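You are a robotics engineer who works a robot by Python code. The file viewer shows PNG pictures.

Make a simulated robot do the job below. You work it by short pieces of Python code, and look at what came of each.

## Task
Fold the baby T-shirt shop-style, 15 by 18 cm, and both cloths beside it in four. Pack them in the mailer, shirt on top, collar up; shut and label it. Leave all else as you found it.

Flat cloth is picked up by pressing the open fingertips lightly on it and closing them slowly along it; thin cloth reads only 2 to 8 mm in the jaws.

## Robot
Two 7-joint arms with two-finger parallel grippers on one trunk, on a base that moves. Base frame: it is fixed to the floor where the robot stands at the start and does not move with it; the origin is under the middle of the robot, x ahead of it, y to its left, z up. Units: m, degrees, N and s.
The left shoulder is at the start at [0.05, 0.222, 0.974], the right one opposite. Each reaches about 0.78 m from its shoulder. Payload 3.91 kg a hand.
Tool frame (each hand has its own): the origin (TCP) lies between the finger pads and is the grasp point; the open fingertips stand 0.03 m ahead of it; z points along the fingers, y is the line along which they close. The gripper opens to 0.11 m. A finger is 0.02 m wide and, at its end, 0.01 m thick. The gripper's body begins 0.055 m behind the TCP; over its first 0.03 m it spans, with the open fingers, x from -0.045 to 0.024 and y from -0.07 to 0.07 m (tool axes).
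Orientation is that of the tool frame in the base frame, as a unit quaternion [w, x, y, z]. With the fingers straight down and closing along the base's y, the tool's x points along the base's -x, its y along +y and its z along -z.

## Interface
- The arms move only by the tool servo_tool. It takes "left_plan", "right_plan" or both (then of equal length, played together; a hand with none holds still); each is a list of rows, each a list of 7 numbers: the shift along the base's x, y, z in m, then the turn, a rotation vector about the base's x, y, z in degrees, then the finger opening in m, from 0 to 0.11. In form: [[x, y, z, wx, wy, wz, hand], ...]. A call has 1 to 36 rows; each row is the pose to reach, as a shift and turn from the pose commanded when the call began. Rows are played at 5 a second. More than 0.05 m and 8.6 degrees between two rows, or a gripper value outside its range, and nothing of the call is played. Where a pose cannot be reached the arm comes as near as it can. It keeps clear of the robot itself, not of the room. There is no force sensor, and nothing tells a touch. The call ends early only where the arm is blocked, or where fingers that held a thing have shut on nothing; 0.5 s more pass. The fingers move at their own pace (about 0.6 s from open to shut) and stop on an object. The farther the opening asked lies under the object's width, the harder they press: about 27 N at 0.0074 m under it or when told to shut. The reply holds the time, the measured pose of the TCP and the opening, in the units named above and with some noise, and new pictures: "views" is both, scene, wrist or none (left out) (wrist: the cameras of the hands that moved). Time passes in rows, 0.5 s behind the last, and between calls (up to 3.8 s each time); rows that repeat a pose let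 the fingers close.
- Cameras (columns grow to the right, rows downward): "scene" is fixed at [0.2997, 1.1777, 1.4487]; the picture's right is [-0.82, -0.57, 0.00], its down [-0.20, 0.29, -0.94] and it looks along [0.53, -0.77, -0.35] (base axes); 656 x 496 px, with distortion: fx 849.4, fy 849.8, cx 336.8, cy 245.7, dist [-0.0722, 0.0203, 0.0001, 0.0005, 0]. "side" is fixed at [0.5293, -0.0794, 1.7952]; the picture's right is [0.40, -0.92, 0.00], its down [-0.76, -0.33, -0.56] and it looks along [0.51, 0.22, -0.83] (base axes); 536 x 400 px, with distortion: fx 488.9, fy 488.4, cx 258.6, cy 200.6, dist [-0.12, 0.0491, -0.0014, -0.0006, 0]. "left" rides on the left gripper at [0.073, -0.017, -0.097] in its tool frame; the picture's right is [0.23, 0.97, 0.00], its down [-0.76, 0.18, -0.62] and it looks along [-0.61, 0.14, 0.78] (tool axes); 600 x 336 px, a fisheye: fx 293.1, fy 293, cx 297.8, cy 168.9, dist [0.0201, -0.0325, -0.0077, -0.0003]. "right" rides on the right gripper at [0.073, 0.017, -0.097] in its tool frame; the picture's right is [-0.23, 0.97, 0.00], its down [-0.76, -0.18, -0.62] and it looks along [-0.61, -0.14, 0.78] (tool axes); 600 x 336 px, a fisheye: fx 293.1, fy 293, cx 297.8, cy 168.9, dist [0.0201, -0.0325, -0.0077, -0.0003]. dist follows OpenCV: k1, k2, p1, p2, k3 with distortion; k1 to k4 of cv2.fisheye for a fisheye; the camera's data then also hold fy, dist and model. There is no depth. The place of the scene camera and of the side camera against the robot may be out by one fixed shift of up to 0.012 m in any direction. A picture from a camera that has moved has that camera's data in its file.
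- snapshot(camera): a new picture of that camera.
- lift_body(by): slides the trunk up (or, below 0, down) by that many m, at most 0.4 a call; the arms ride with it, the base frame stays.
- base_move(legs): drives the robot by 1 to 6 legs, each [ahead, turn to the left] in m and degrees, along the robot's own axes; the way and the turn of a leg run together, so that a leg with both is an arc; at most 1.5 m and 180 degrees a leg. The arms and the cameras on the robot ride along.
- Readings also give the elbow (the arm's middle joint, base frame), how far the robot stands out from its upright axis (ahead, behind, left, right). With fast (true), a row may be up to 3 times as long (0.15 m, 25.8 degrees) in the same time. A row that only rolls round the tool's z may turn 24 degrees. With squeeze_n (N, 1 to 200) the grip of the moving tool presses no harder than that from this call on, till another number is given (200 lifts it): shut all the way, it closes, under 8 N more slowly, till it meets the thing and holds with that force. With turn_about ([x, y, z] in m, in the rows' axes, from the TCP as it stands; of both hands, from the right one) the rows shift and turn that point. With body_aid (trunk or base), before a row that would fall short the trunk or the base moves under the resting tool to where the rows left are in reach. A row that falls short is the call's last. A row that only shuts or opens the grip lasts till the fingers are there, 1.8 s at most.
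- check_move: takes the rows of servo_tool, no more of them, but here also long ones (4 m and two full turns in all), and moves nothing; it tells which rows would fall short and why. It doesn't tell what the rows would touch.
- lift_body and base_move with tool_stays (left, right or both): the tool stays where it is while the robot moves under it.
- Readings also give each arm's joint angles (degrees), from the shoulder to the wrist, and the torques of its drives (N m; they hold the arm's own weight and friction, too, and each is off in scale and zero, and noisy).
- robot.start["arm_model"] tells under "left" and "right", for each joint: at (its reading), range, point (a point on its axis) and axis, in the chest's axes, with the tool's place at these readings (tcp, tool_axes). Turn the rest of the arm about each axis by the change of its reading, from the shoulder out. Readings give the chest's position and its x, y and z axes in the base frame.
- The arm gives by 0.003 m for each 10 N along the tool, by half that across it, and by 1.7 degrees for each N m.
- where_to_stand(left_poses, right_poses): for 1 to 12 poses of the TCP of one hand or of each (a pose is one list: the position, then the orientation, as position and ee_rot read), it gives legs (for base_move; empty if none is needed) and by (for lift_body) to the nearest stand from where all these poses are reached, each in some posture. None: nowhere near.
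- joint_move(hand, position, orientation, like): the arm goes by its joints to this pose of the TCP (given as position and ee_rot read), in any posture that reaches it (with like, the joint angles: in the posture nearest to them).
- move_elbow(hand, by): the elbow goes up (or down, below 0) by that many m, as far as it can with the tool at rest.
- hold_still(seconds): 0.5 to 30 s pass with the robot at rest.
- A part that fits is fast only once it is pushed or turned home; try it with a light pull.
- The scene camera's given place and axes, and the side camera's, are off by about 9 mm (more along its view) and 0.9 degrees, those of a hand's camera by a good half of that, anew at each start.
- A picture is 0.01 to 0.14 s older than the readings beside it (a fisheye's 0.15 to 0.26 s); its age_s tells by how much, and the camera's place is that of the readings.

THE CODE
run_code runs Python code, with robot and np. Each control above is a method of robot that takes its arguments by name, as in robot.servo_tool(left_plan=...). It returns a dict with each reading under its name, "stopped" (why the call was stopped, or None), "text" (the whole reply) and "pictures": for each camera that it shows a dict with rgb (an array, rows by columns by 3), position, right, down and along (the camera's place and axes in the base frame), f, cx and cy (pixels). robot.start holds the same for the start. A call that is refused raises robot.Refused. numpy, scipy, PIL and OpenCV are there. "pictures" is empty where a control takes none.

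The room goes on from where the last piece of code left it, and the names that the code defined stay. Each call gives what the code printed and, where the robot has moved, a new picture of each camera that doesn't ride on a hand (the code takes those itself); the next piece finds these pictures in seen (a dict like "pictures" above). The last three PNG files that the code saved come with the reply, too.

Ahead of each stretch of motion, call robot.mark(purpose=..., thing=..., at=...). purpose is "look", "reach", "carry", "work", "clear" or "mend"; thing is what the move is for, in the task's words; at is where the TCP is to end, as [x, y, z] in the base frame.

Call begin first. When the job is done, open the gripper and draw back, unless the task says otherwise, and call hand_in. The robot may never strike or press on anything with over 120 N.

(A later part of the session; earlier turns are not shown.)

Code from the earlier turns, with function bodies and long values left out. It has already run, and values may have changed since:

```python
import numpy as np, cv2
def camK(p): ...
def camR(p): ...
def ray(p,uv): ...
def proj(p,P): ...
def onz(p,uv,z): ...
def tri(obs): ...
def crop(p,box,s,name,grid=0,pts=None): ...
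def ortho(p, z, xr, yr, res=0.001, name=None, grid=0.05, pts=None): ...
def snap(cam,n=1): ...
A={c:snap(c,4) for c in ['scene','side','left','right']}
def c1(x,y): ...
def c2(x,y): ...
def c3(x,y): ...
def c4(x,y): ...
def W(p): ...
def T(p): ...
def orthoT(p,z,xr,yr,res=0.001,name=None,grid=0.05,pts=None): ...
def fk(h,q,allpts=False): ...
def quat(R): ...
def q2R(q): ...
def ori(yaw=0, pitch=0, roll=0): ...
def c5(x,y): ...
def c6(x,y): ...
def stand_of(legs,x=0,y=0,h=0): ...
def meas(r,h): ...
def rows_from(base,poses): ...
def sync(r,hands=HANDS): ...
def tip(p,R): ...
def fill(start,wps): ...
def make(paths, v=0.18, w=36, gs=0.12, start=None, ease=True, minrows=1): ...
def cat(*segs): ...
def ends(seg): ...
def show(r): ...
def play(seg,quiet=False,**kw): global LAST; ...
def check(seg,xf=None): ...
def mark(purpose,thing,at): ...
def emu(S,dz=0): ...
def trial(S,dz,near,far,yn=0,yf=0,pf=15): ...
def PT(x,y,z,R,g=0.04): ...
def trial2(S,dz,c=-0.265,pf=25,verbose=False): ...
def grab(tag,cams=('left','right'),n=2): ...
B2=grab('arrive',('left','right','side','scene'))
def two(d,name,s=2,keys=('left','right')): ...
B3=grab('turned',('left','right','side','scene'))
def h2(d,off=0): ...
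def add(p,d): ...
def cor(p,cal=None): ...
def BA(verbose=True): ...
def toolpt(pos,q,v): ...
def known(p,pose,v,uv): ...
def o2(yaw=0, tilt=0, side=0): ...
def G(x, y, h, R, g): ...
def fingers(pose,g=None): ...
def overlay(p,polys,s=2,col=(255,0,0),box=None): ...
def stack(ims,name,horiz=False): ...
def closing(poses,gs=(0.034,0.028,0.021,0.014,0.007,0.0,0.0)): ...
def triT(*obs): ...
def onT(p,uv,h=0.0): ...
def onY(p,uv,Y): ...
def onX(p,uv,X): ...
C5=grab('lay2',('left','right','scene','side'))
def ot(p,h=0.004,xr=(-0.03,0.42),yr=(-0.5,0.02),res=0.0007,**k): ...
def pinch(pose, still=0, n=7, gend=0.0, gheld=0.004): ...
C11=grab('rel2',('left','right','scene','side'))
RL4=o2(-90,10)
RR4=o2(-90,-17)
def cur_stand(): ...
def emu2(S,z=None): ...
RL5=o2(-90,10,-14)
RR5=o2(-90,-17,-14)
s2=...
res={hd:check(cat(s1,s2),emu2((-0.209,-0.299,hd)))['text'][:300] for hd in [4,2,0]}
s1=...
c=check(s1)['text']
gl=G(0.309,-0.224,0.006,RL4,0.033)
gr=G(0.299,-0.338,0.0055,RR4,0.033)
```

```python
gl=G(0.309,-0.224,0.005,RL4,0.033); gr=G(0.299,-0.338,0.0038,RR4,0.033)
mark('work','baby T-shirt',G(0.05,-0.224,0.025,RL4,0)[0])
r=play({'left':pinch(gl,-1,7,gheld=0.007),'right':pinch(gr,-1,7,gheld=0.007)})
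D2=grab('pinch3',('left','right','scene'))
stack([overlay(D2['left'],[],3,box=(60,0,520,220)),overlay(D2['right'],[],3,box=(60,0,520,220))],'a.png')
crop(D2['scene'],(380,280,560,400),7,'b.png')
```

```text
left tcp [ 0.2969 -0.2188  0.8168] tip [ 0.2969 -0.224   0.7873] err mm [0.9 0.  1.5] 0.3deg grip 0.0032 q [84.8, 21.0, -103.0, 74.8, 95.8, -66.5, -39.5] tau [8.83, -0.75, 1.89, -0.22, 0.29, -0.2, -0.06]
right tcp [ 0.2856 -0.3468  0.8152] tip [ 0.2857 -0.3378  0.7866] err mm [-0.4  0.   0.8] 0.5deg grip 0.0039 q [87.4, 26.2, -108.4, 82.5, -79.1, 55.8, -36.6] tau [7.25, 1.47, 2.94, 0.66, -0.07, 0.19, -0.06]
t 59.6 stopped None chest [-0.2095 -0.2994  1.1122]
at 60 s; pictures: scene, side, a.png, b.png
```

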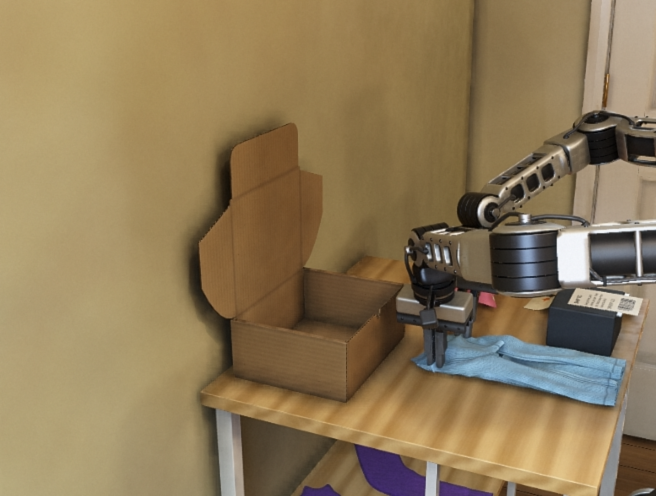

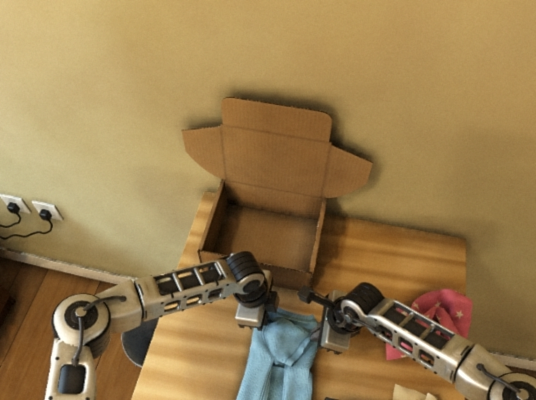

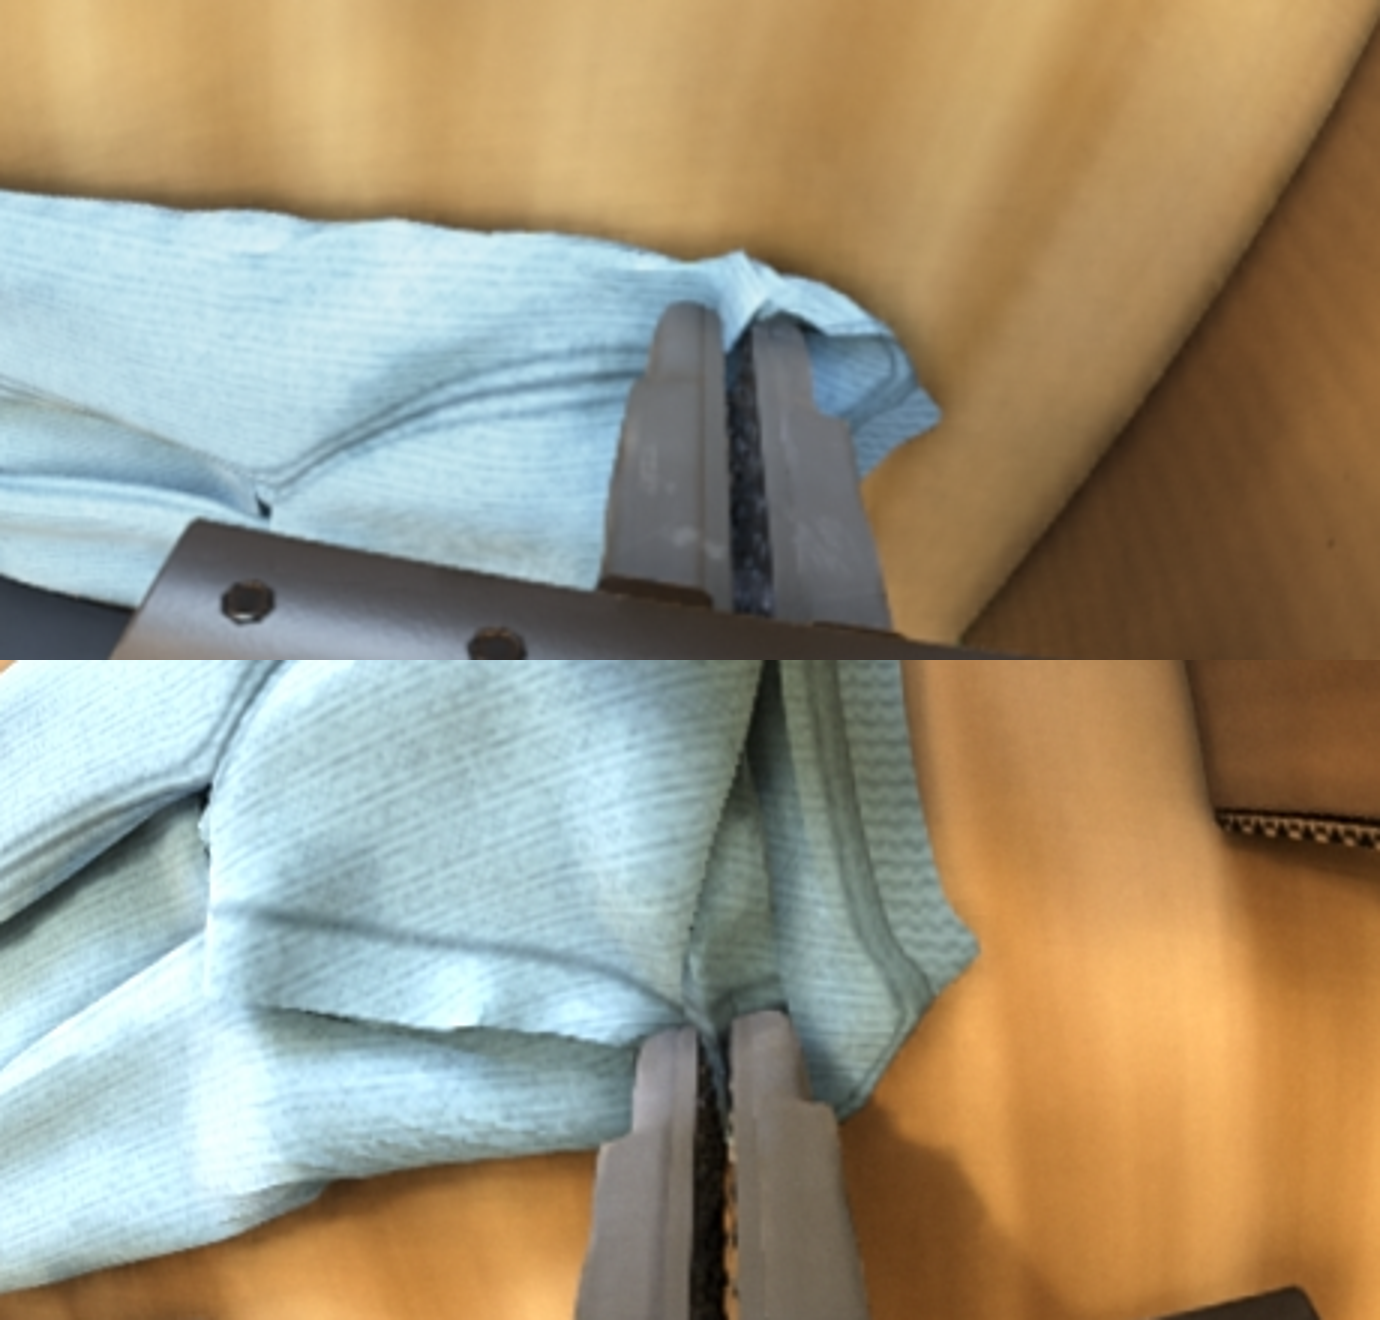

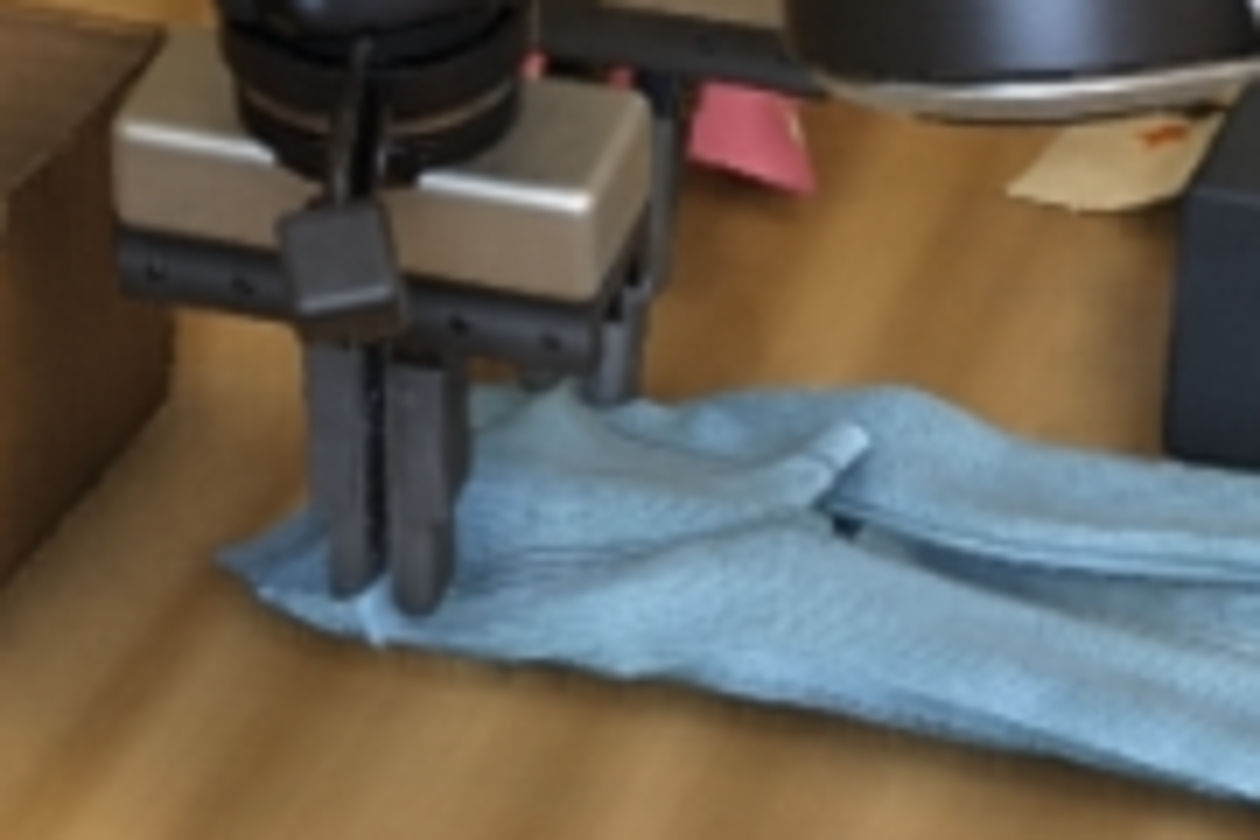

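```python
s=make({'left':[G(0.287,-0.224,0.04,RL4,0),G(0.245,-0.223,0.092,RL4,0),G(0.18,-0.223,0.12,RL4,0)],
        'right':[G(0.277,-0.338,0.037,RR4,0),G(0.24,-0.338,0.085,RR4,0),G(0.18,-0.338,0.11,RR4,0)]},v=0.09)
print(check(s)['text'])
r=play(s)
D3=grab('arc3',('left','right','scene','side'))
two(D3,'a.png'); crop(D3['scene'],(400,240,656,430),5,'b.png',grid=20)
```

```text
every row is in reach
left tcp [ 0.18   -0.2176  0.9304] tip [ 0.1799 -0.2229  0.9009] err mm [0.  0.1 0.1] 0.4deg grip 0.0032 q [100.4, 34.2, -101.0, 111.1, 99.4, -72.6, -16.8] tau [8.44, -1.07, 3.13, -1.06, 0.35, -0.04, -0.13]
right tcp [ 0.1803 -0.3469  0.921 ] tip [ 0.1804 -0.338   0.8924] err mm [ 0.3 -0.1  0.4] 0.4deg grip 0.0039 q [101.7, 37.0, -105.5, 114.3, -80.7, 61.8, -14.2] tau [6.6, 0.67, 3.37, 0.21, -0.11, -0.11, -0.06]
t 62.3 stopped None chest [-0.209  -0.2993  1.1119]
at 63 s; pictures: scene, side, a.png, b.png
```

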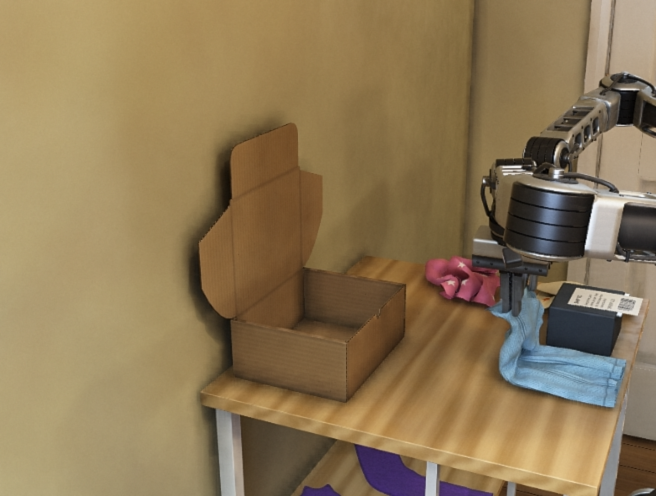

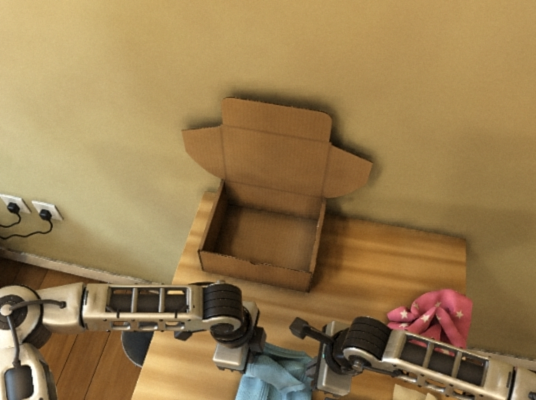

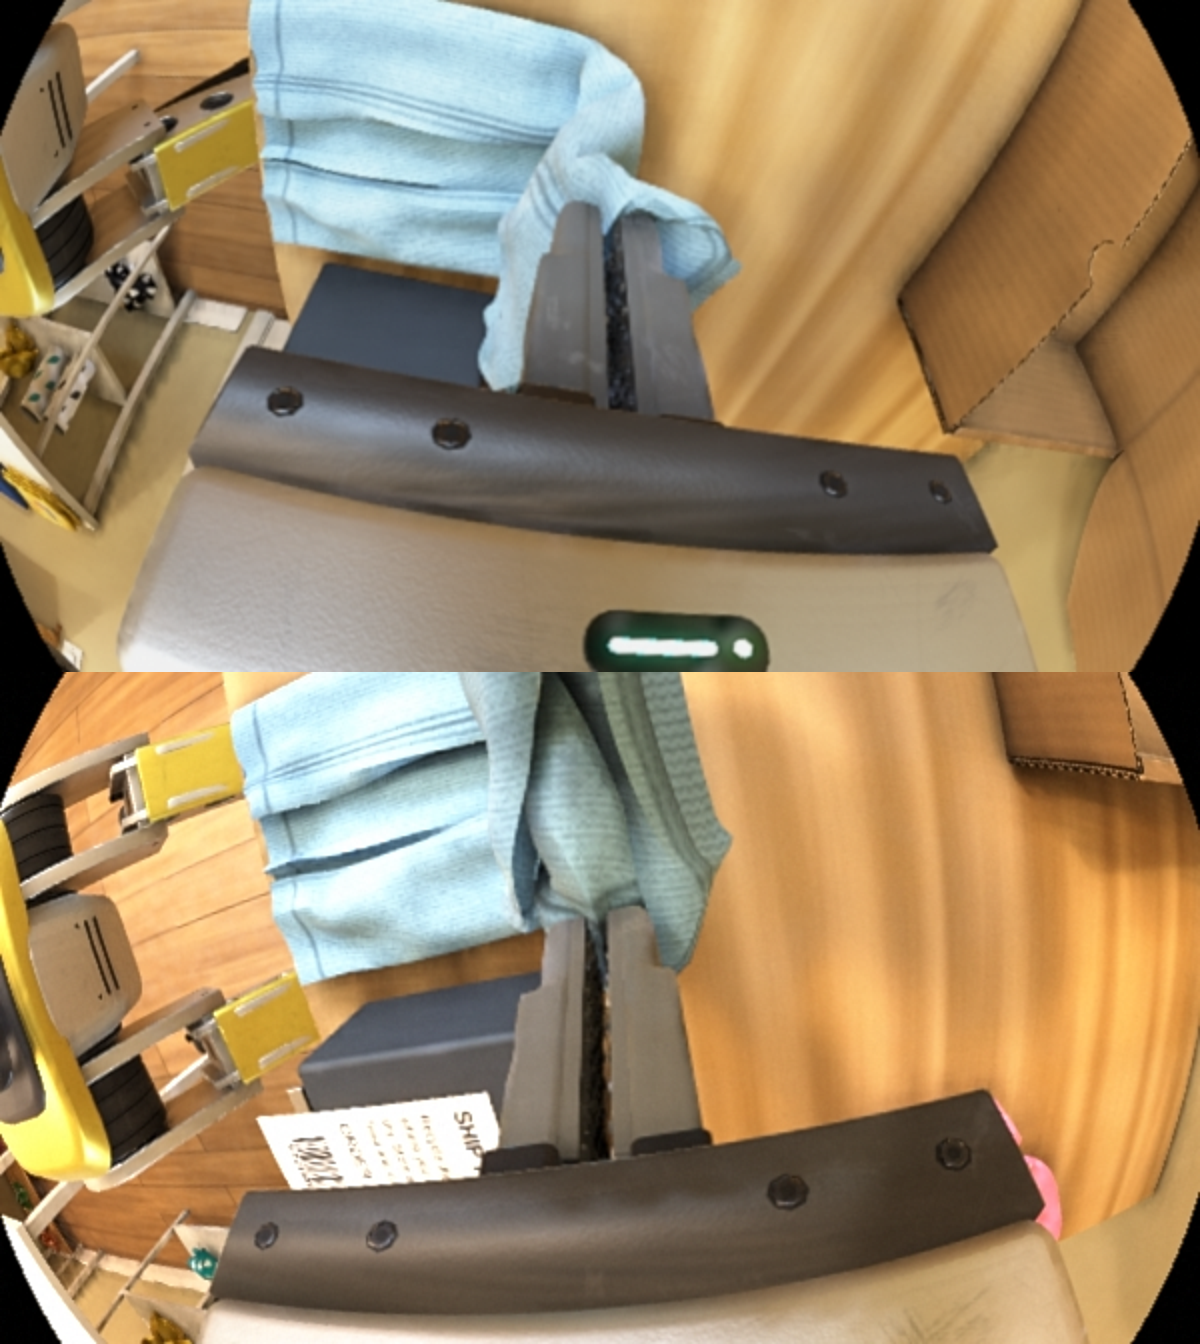

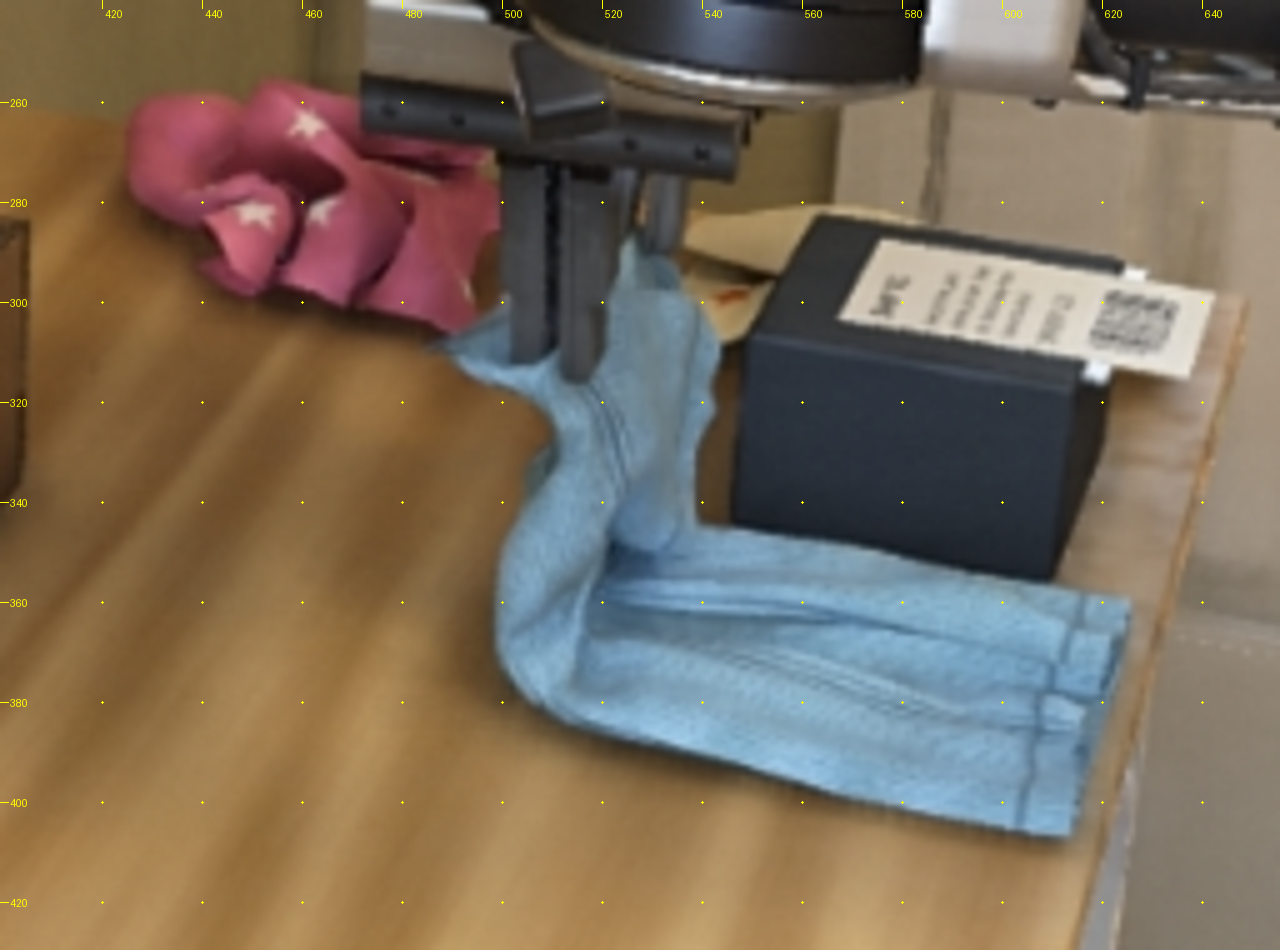

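```python
s=make({'left':[G(0.115,-0.222,0.098,RL4,0),G(0.07,-0.222,0.06,RL4,0),G(0.052,-0.222,0.028,RL4,0)],
        'right':[G(0.12,-0.338,0.092,RR4,0),G(0.078,-0.338,0.058,RR4,0),G(0.06,-0.338,0.028,RR4,0)]},v=0.09)
print(check(s)['text'])
r=play(s)
D4=grab('fold3',('left','right','scene'))
two(D4,'a.png'); crop(D4['scene'],(480,280,656,430),7,'b.png',grid=20)
stack([ot(D4['left'],0.015,(-0.04,0.24),(-0.42,-0.14),0.0005,grid=0.025),ot(D4['right'],0.015,(-0.04,0.24),(-0.42,-0.14),0.0005,grid=0.025)],'c.png',True)
```

```text
every row is in reach
left tcp [ 0.0515 -0.217   0.8384] tip [ 0.0516 -0.2222  0.8089] err mm [-0.5 -0.2  0.1] 0.1deg grip 0.0032 q [91.0, 35.5, -112.5, 135.6, 72.5, -64.5, 11.0] tau [6.87, -0.41, 2.28, 1.19, 0.36, -0.01, -0.14]
right tcp [ 0.0596 -0.3465  0.8394] tip [ 0.0596 -0.3376  0.8108] err mm [-0.4  0.3  0.8] 0.6deg grip 0.0039 q [94.1, 35.6, -116.8, 135.8, -110.9, 54.1, 16.1] tau [5.62, 1.57, 2.39, 1.99, -0.19, -0.09, -0.04]
t 65.4 stopped None chest [-0.2091 -0.2994  1.1117]
at 65 s; pictures: scene, side, a.png, b.png, c.png
```

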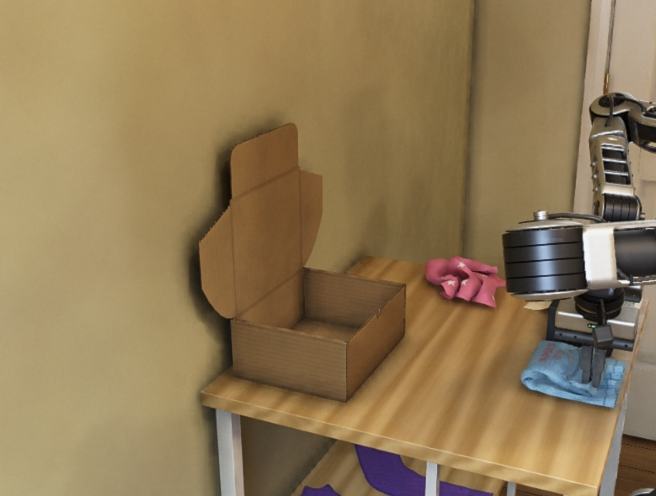

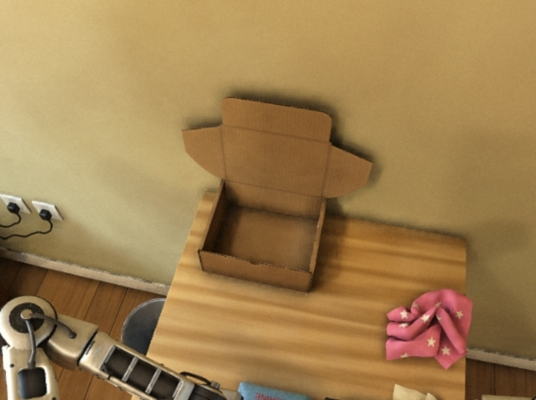

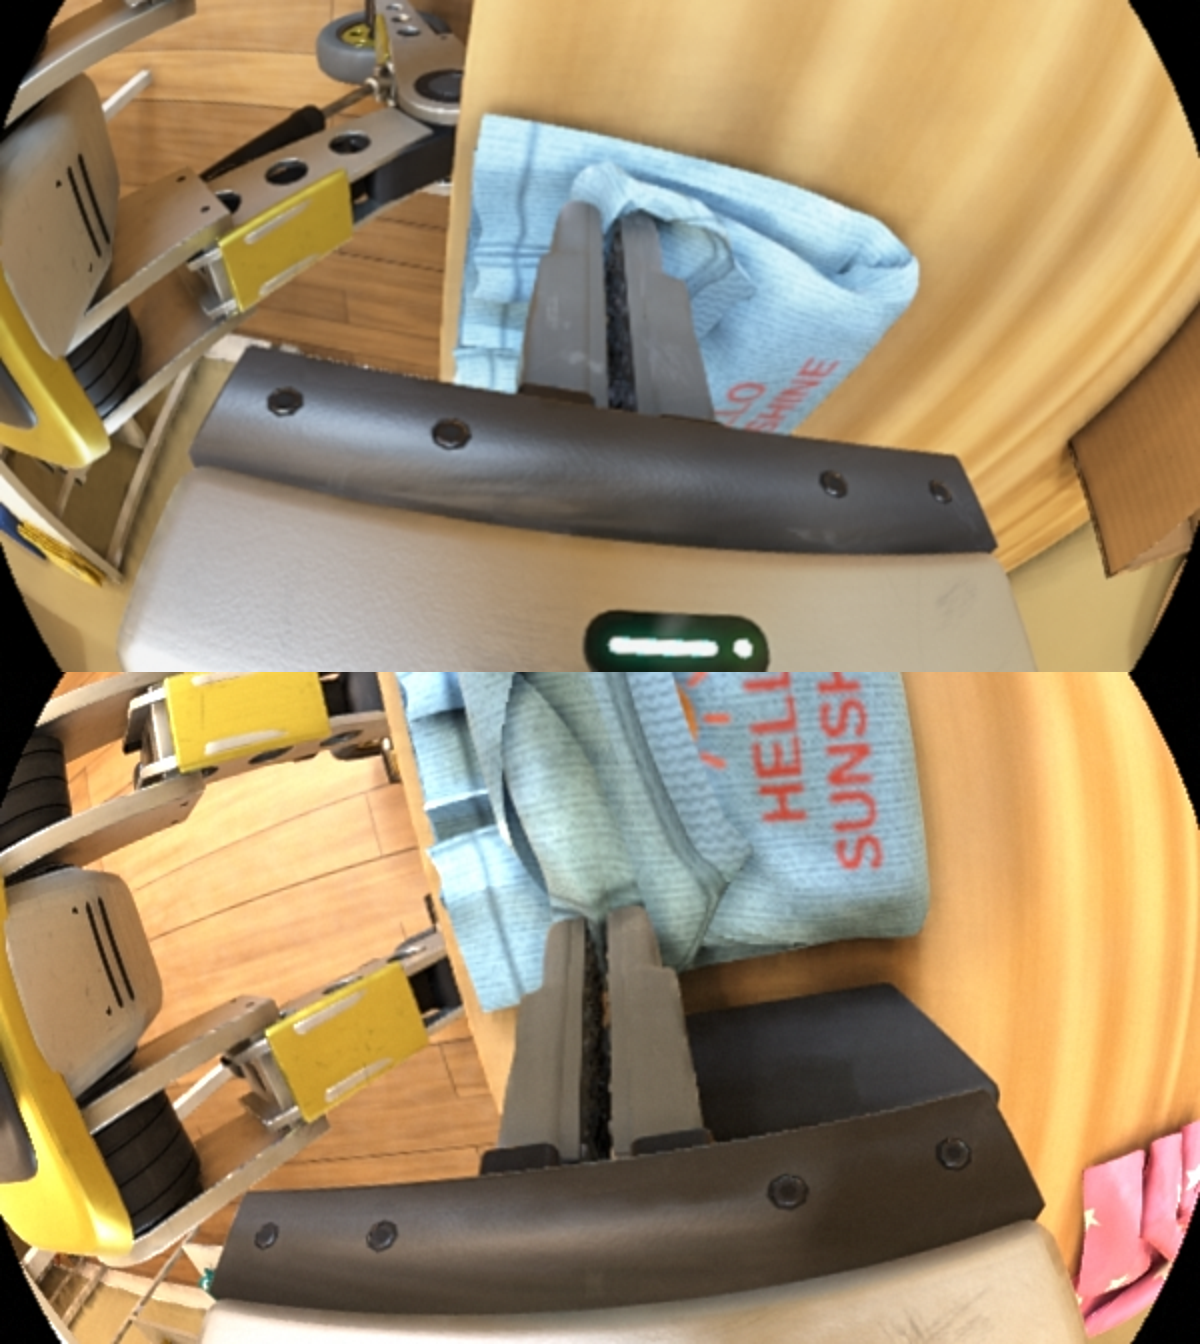

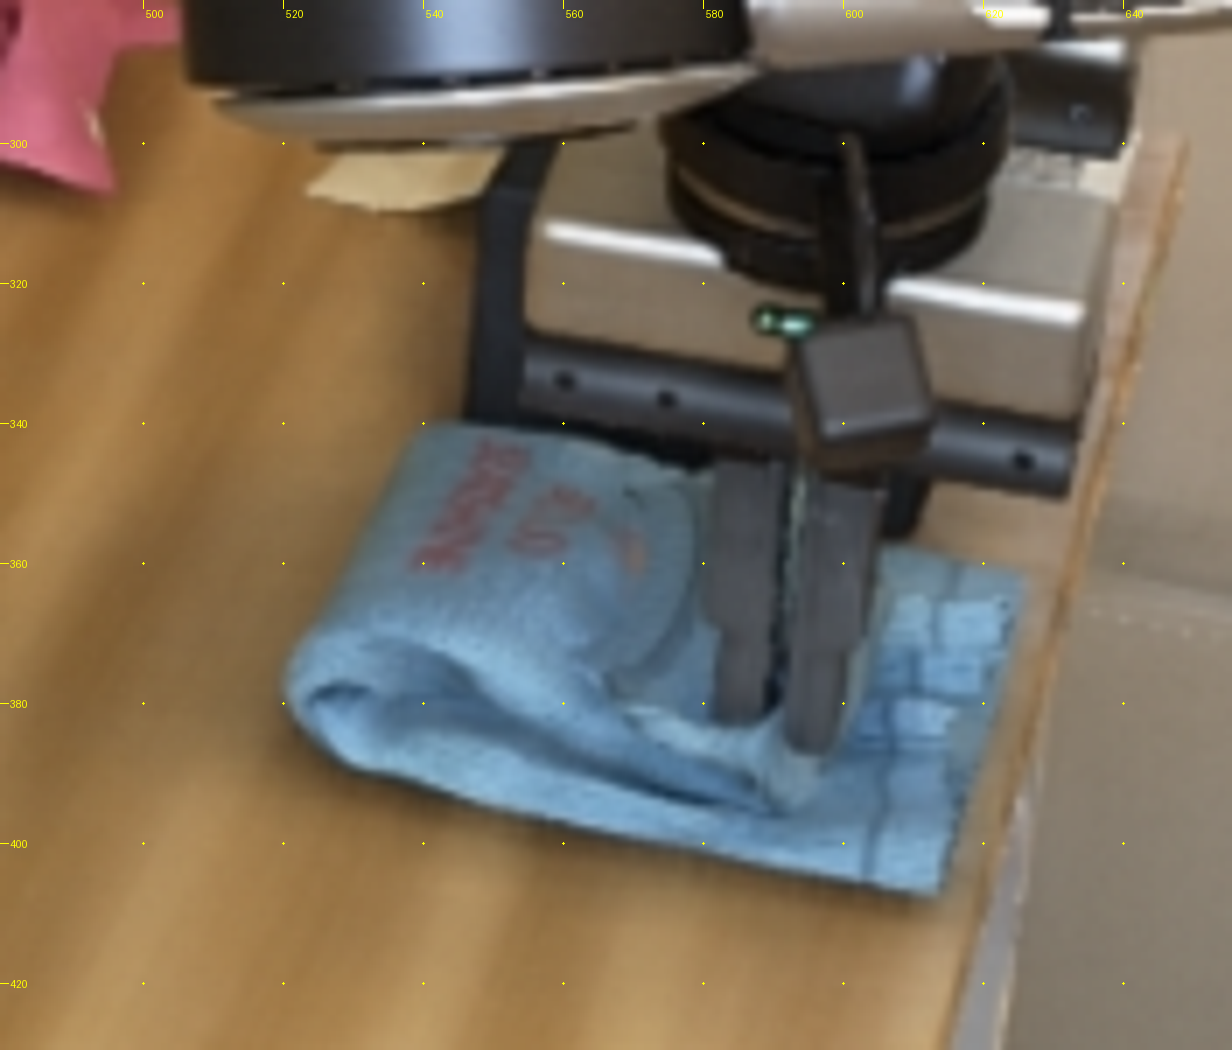

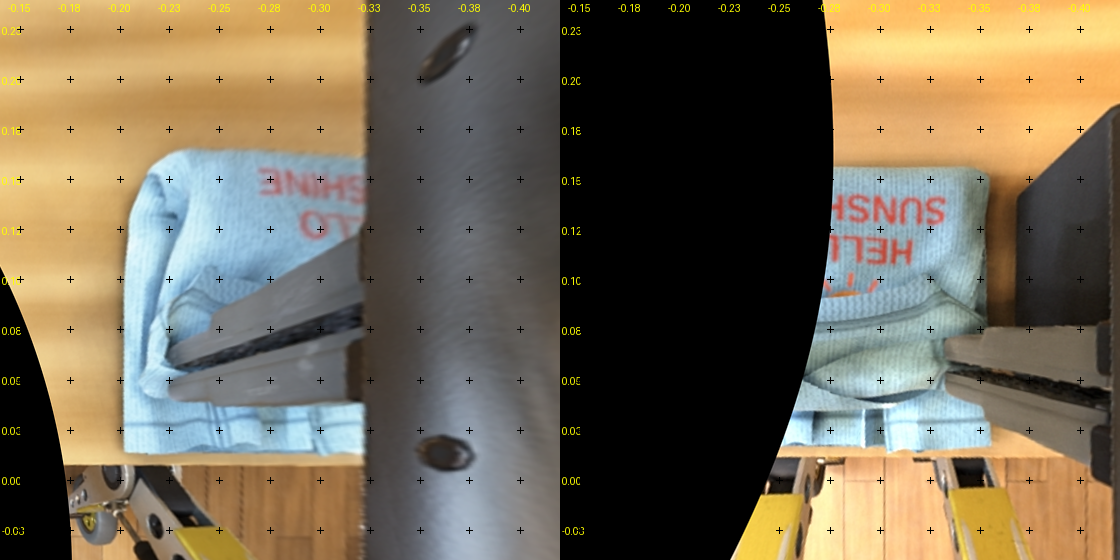

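```python
mark('clear','baby T-shirt',G(0.03,-0.222,0.08,RL4,0.04)[0])
s=make({'left':[G(0.034,-0.222,0.026,o2(-90,10,-4),0.04),G(0.01,-0.222,0.021,o2(-90,10,-11),0.04),G(-0.014,-0.222,0.017,o2(-90,10,-18),0.04),G(-0.018,-0.222,0.04,o2(-90,10,-20),0.04),G(0.02,-0.222,0.085,o2(-90,10,-13),0.04)],
        'right':[G(0.042,-0.338,0.026,o2(-90,-17,-4),0.04),G(0.018,-0.338,0.021,o2(-90,-17,-11),0.04),G(-0.008,-0.338,0.017,o2(-90,-17,-18),0.04),G(-0.012,-0.338,0.04,o2(-90,-17,-20),0.04),G(0.025,-0.338,0.085,o2(-90,-17,-13),0.04)]},v=[0.04,0.05,0.05,0.08,0.12],gs=0.07)
c=check(s)['text']; print(c)
# clearance of the right hand's body over the label
def body_pts(pose):
    p,R,g=pose; pts=[]
    for x,y,z in [(sx,sy,sz) for sx in(-0.045,0.024) for sy in(-0.055,0.055) for sz in(-0.055,-0.1)]: pts.append(p+R@np.array([x,y,z]))
    return np.array(pts)
print(min(body_pts(q)[:,2].min() for q in s['right']))
if c.startswith('every'):
    r=play(s)
    D5=grab('rel3',('left','right','scene'))
    two(D5,'a.png'); crop(D5['scene'],(480,280,656,430),7,'b.png',grid=20)
    stack([ot(D5['left'],0.015,(-0.06,0.22),(-0.42,-0.14),0.0005,grid=0.025),ot(D5['right'],0.015,(-0.06,0.22),(-0.42,-0.14),0.0005,grid=0.025)],'c.png',True)
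```

```text
every row is in reach
0.8569500672995317
left tcp [ 0.0262 -0.2167  0.9011] tip [ 0.0194 -0.2219  0.8723] err mm [-0.4  0.1 -0.1] 0.4deg grip 0.0399 q [96.6, 37.9, -103.4, 135.0, 100.1, -68.9, 2.5] tau [6.16, -1.44, 2.04, 0.07, 0.35, 0.15, -0.04]
right tcp [ 0.0314 -0.3471  0.9018] tip [ 0.025  -0.3382  0.8739] err mm [-0.  -0.3  0.2] 0.2deg grip 0.0403 q [99.9, 38.6, -108.0, 136.5, -81.9, 57.6, 6.5] tau [5.68, 0.8, 2.61, 0.88, -0.09, -0.24, -0.05]
t 68.4 stopped None chest [-0.2091 -0.2994  1.1121]
at 69 s; pictures: scene, side, a.png, b.png, c.png
```

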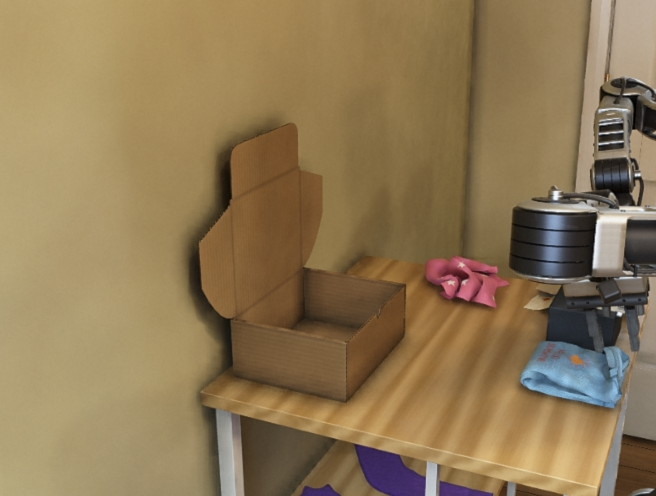

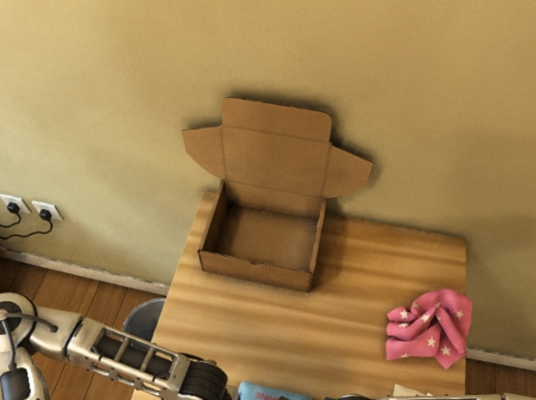

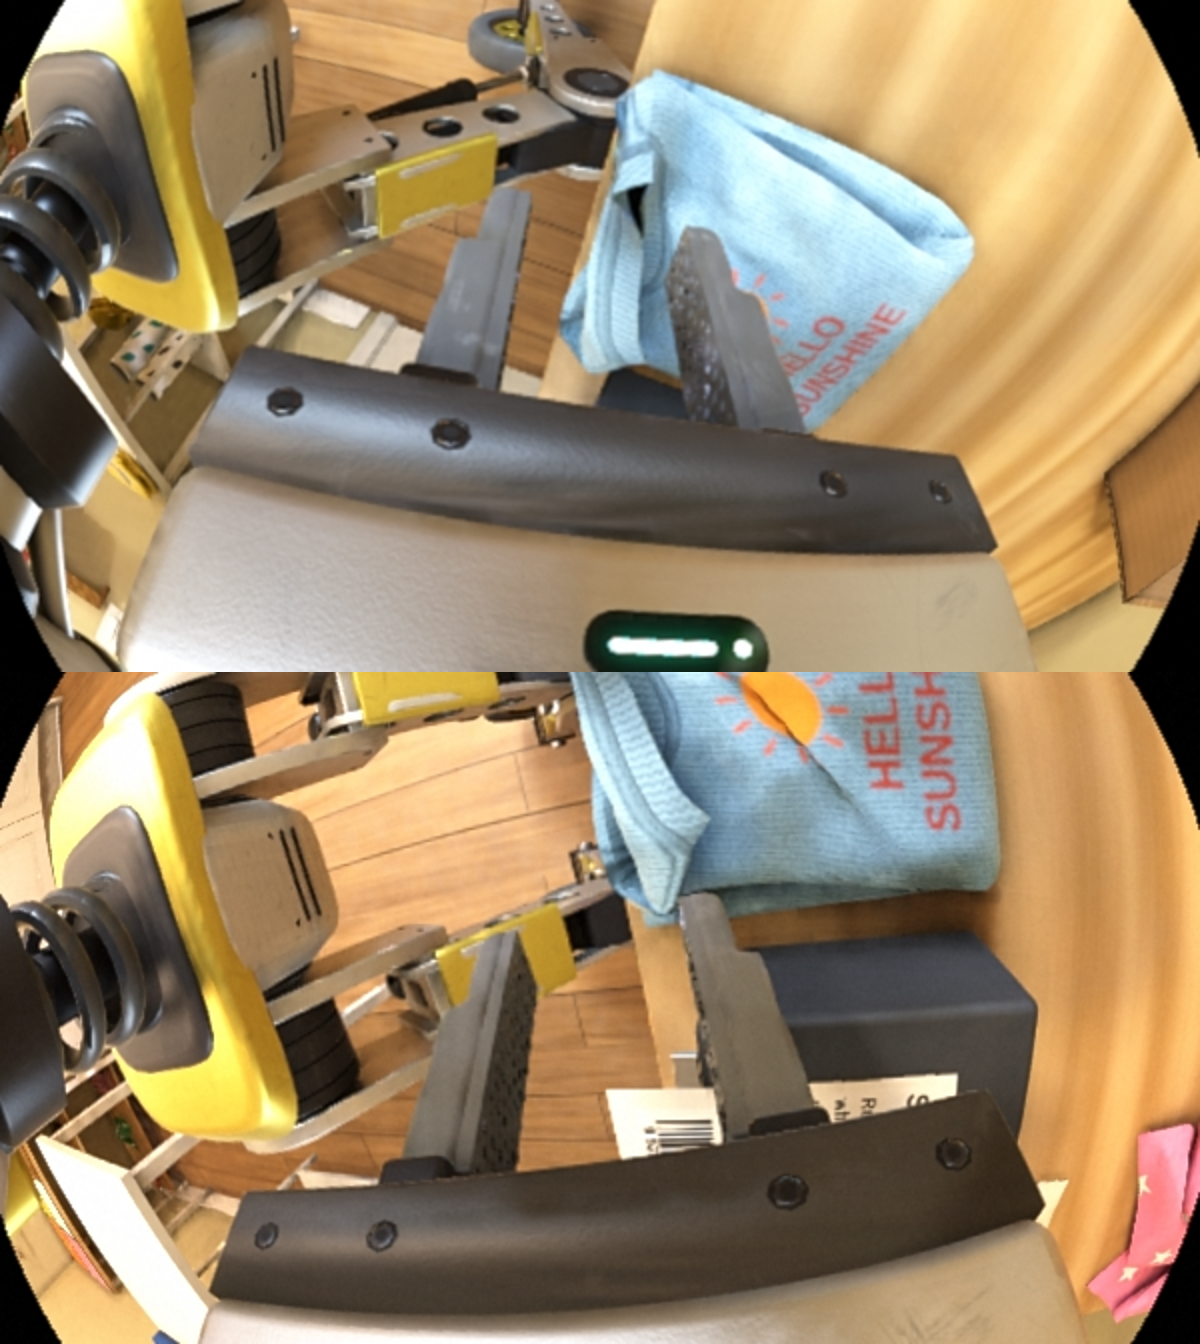

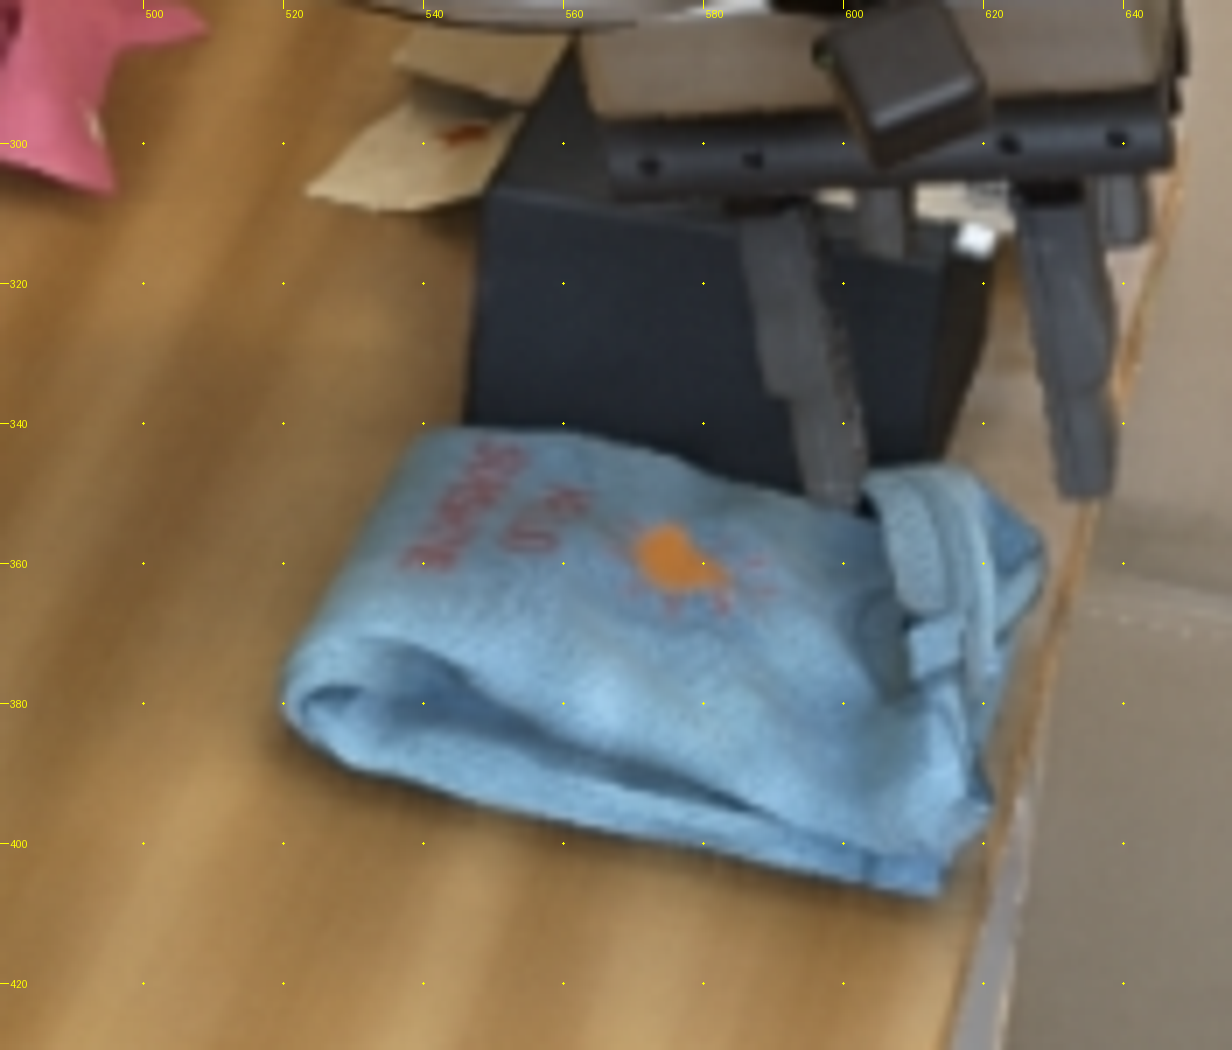

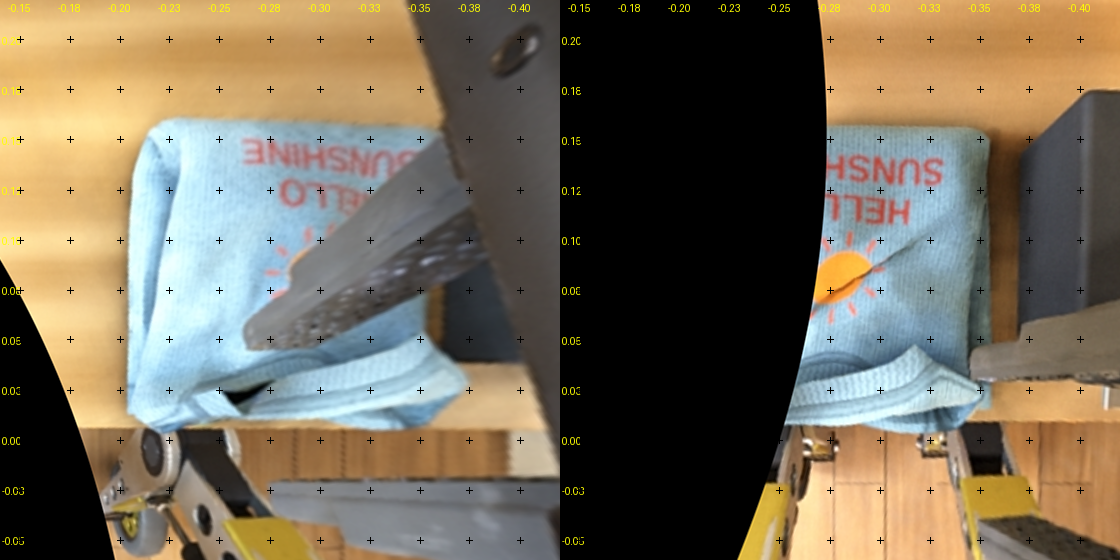

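```python
print('collar R',triT((D5['right'],(354.5,73.5)),(D5['scene'],(602.6,346.9)),(D5['left'],(320,181))))
print('collar L',triT((D5['left'],(306,95)),(D5['scene'],(609.5,369))))
print('sun',triT((D5['right'],(390,16)),(D5['scene'],(574.5,358.5))))
ims=[overlay(C5['right'],[],5,box=(35,15,205,190)),overlay(B2['right'],[],8,box=(305,75,415,200))]
stack(ims,'a.png',True)
ims=[overlay(B3['right'],[],8,box=(65,50,165,165)),overlay(A['side'],[],9,box=(380,280,480,380))]
stack(ims,'b.png',True)
ims=[overlay(C11['right'],[],5,box=(0,50,240,260)),overlay(A['scene'],[],6,box=(415,245,520,315))]
stack(ims,'c.png',True)
```

```text
collar R (array([ 0.0495, -0.3163,  0.8228]), array([1.9, 1.6, 2.8]))
collar L (array([ 0.0212, -0.2354,  0.8276]), array([6.8, 6.8]))
sun (array([ 0.0835, -0.2812,  0.8095]), array([3.2, 3.2]))
at 69 s; pictures: a.png, b.png, c.png
```

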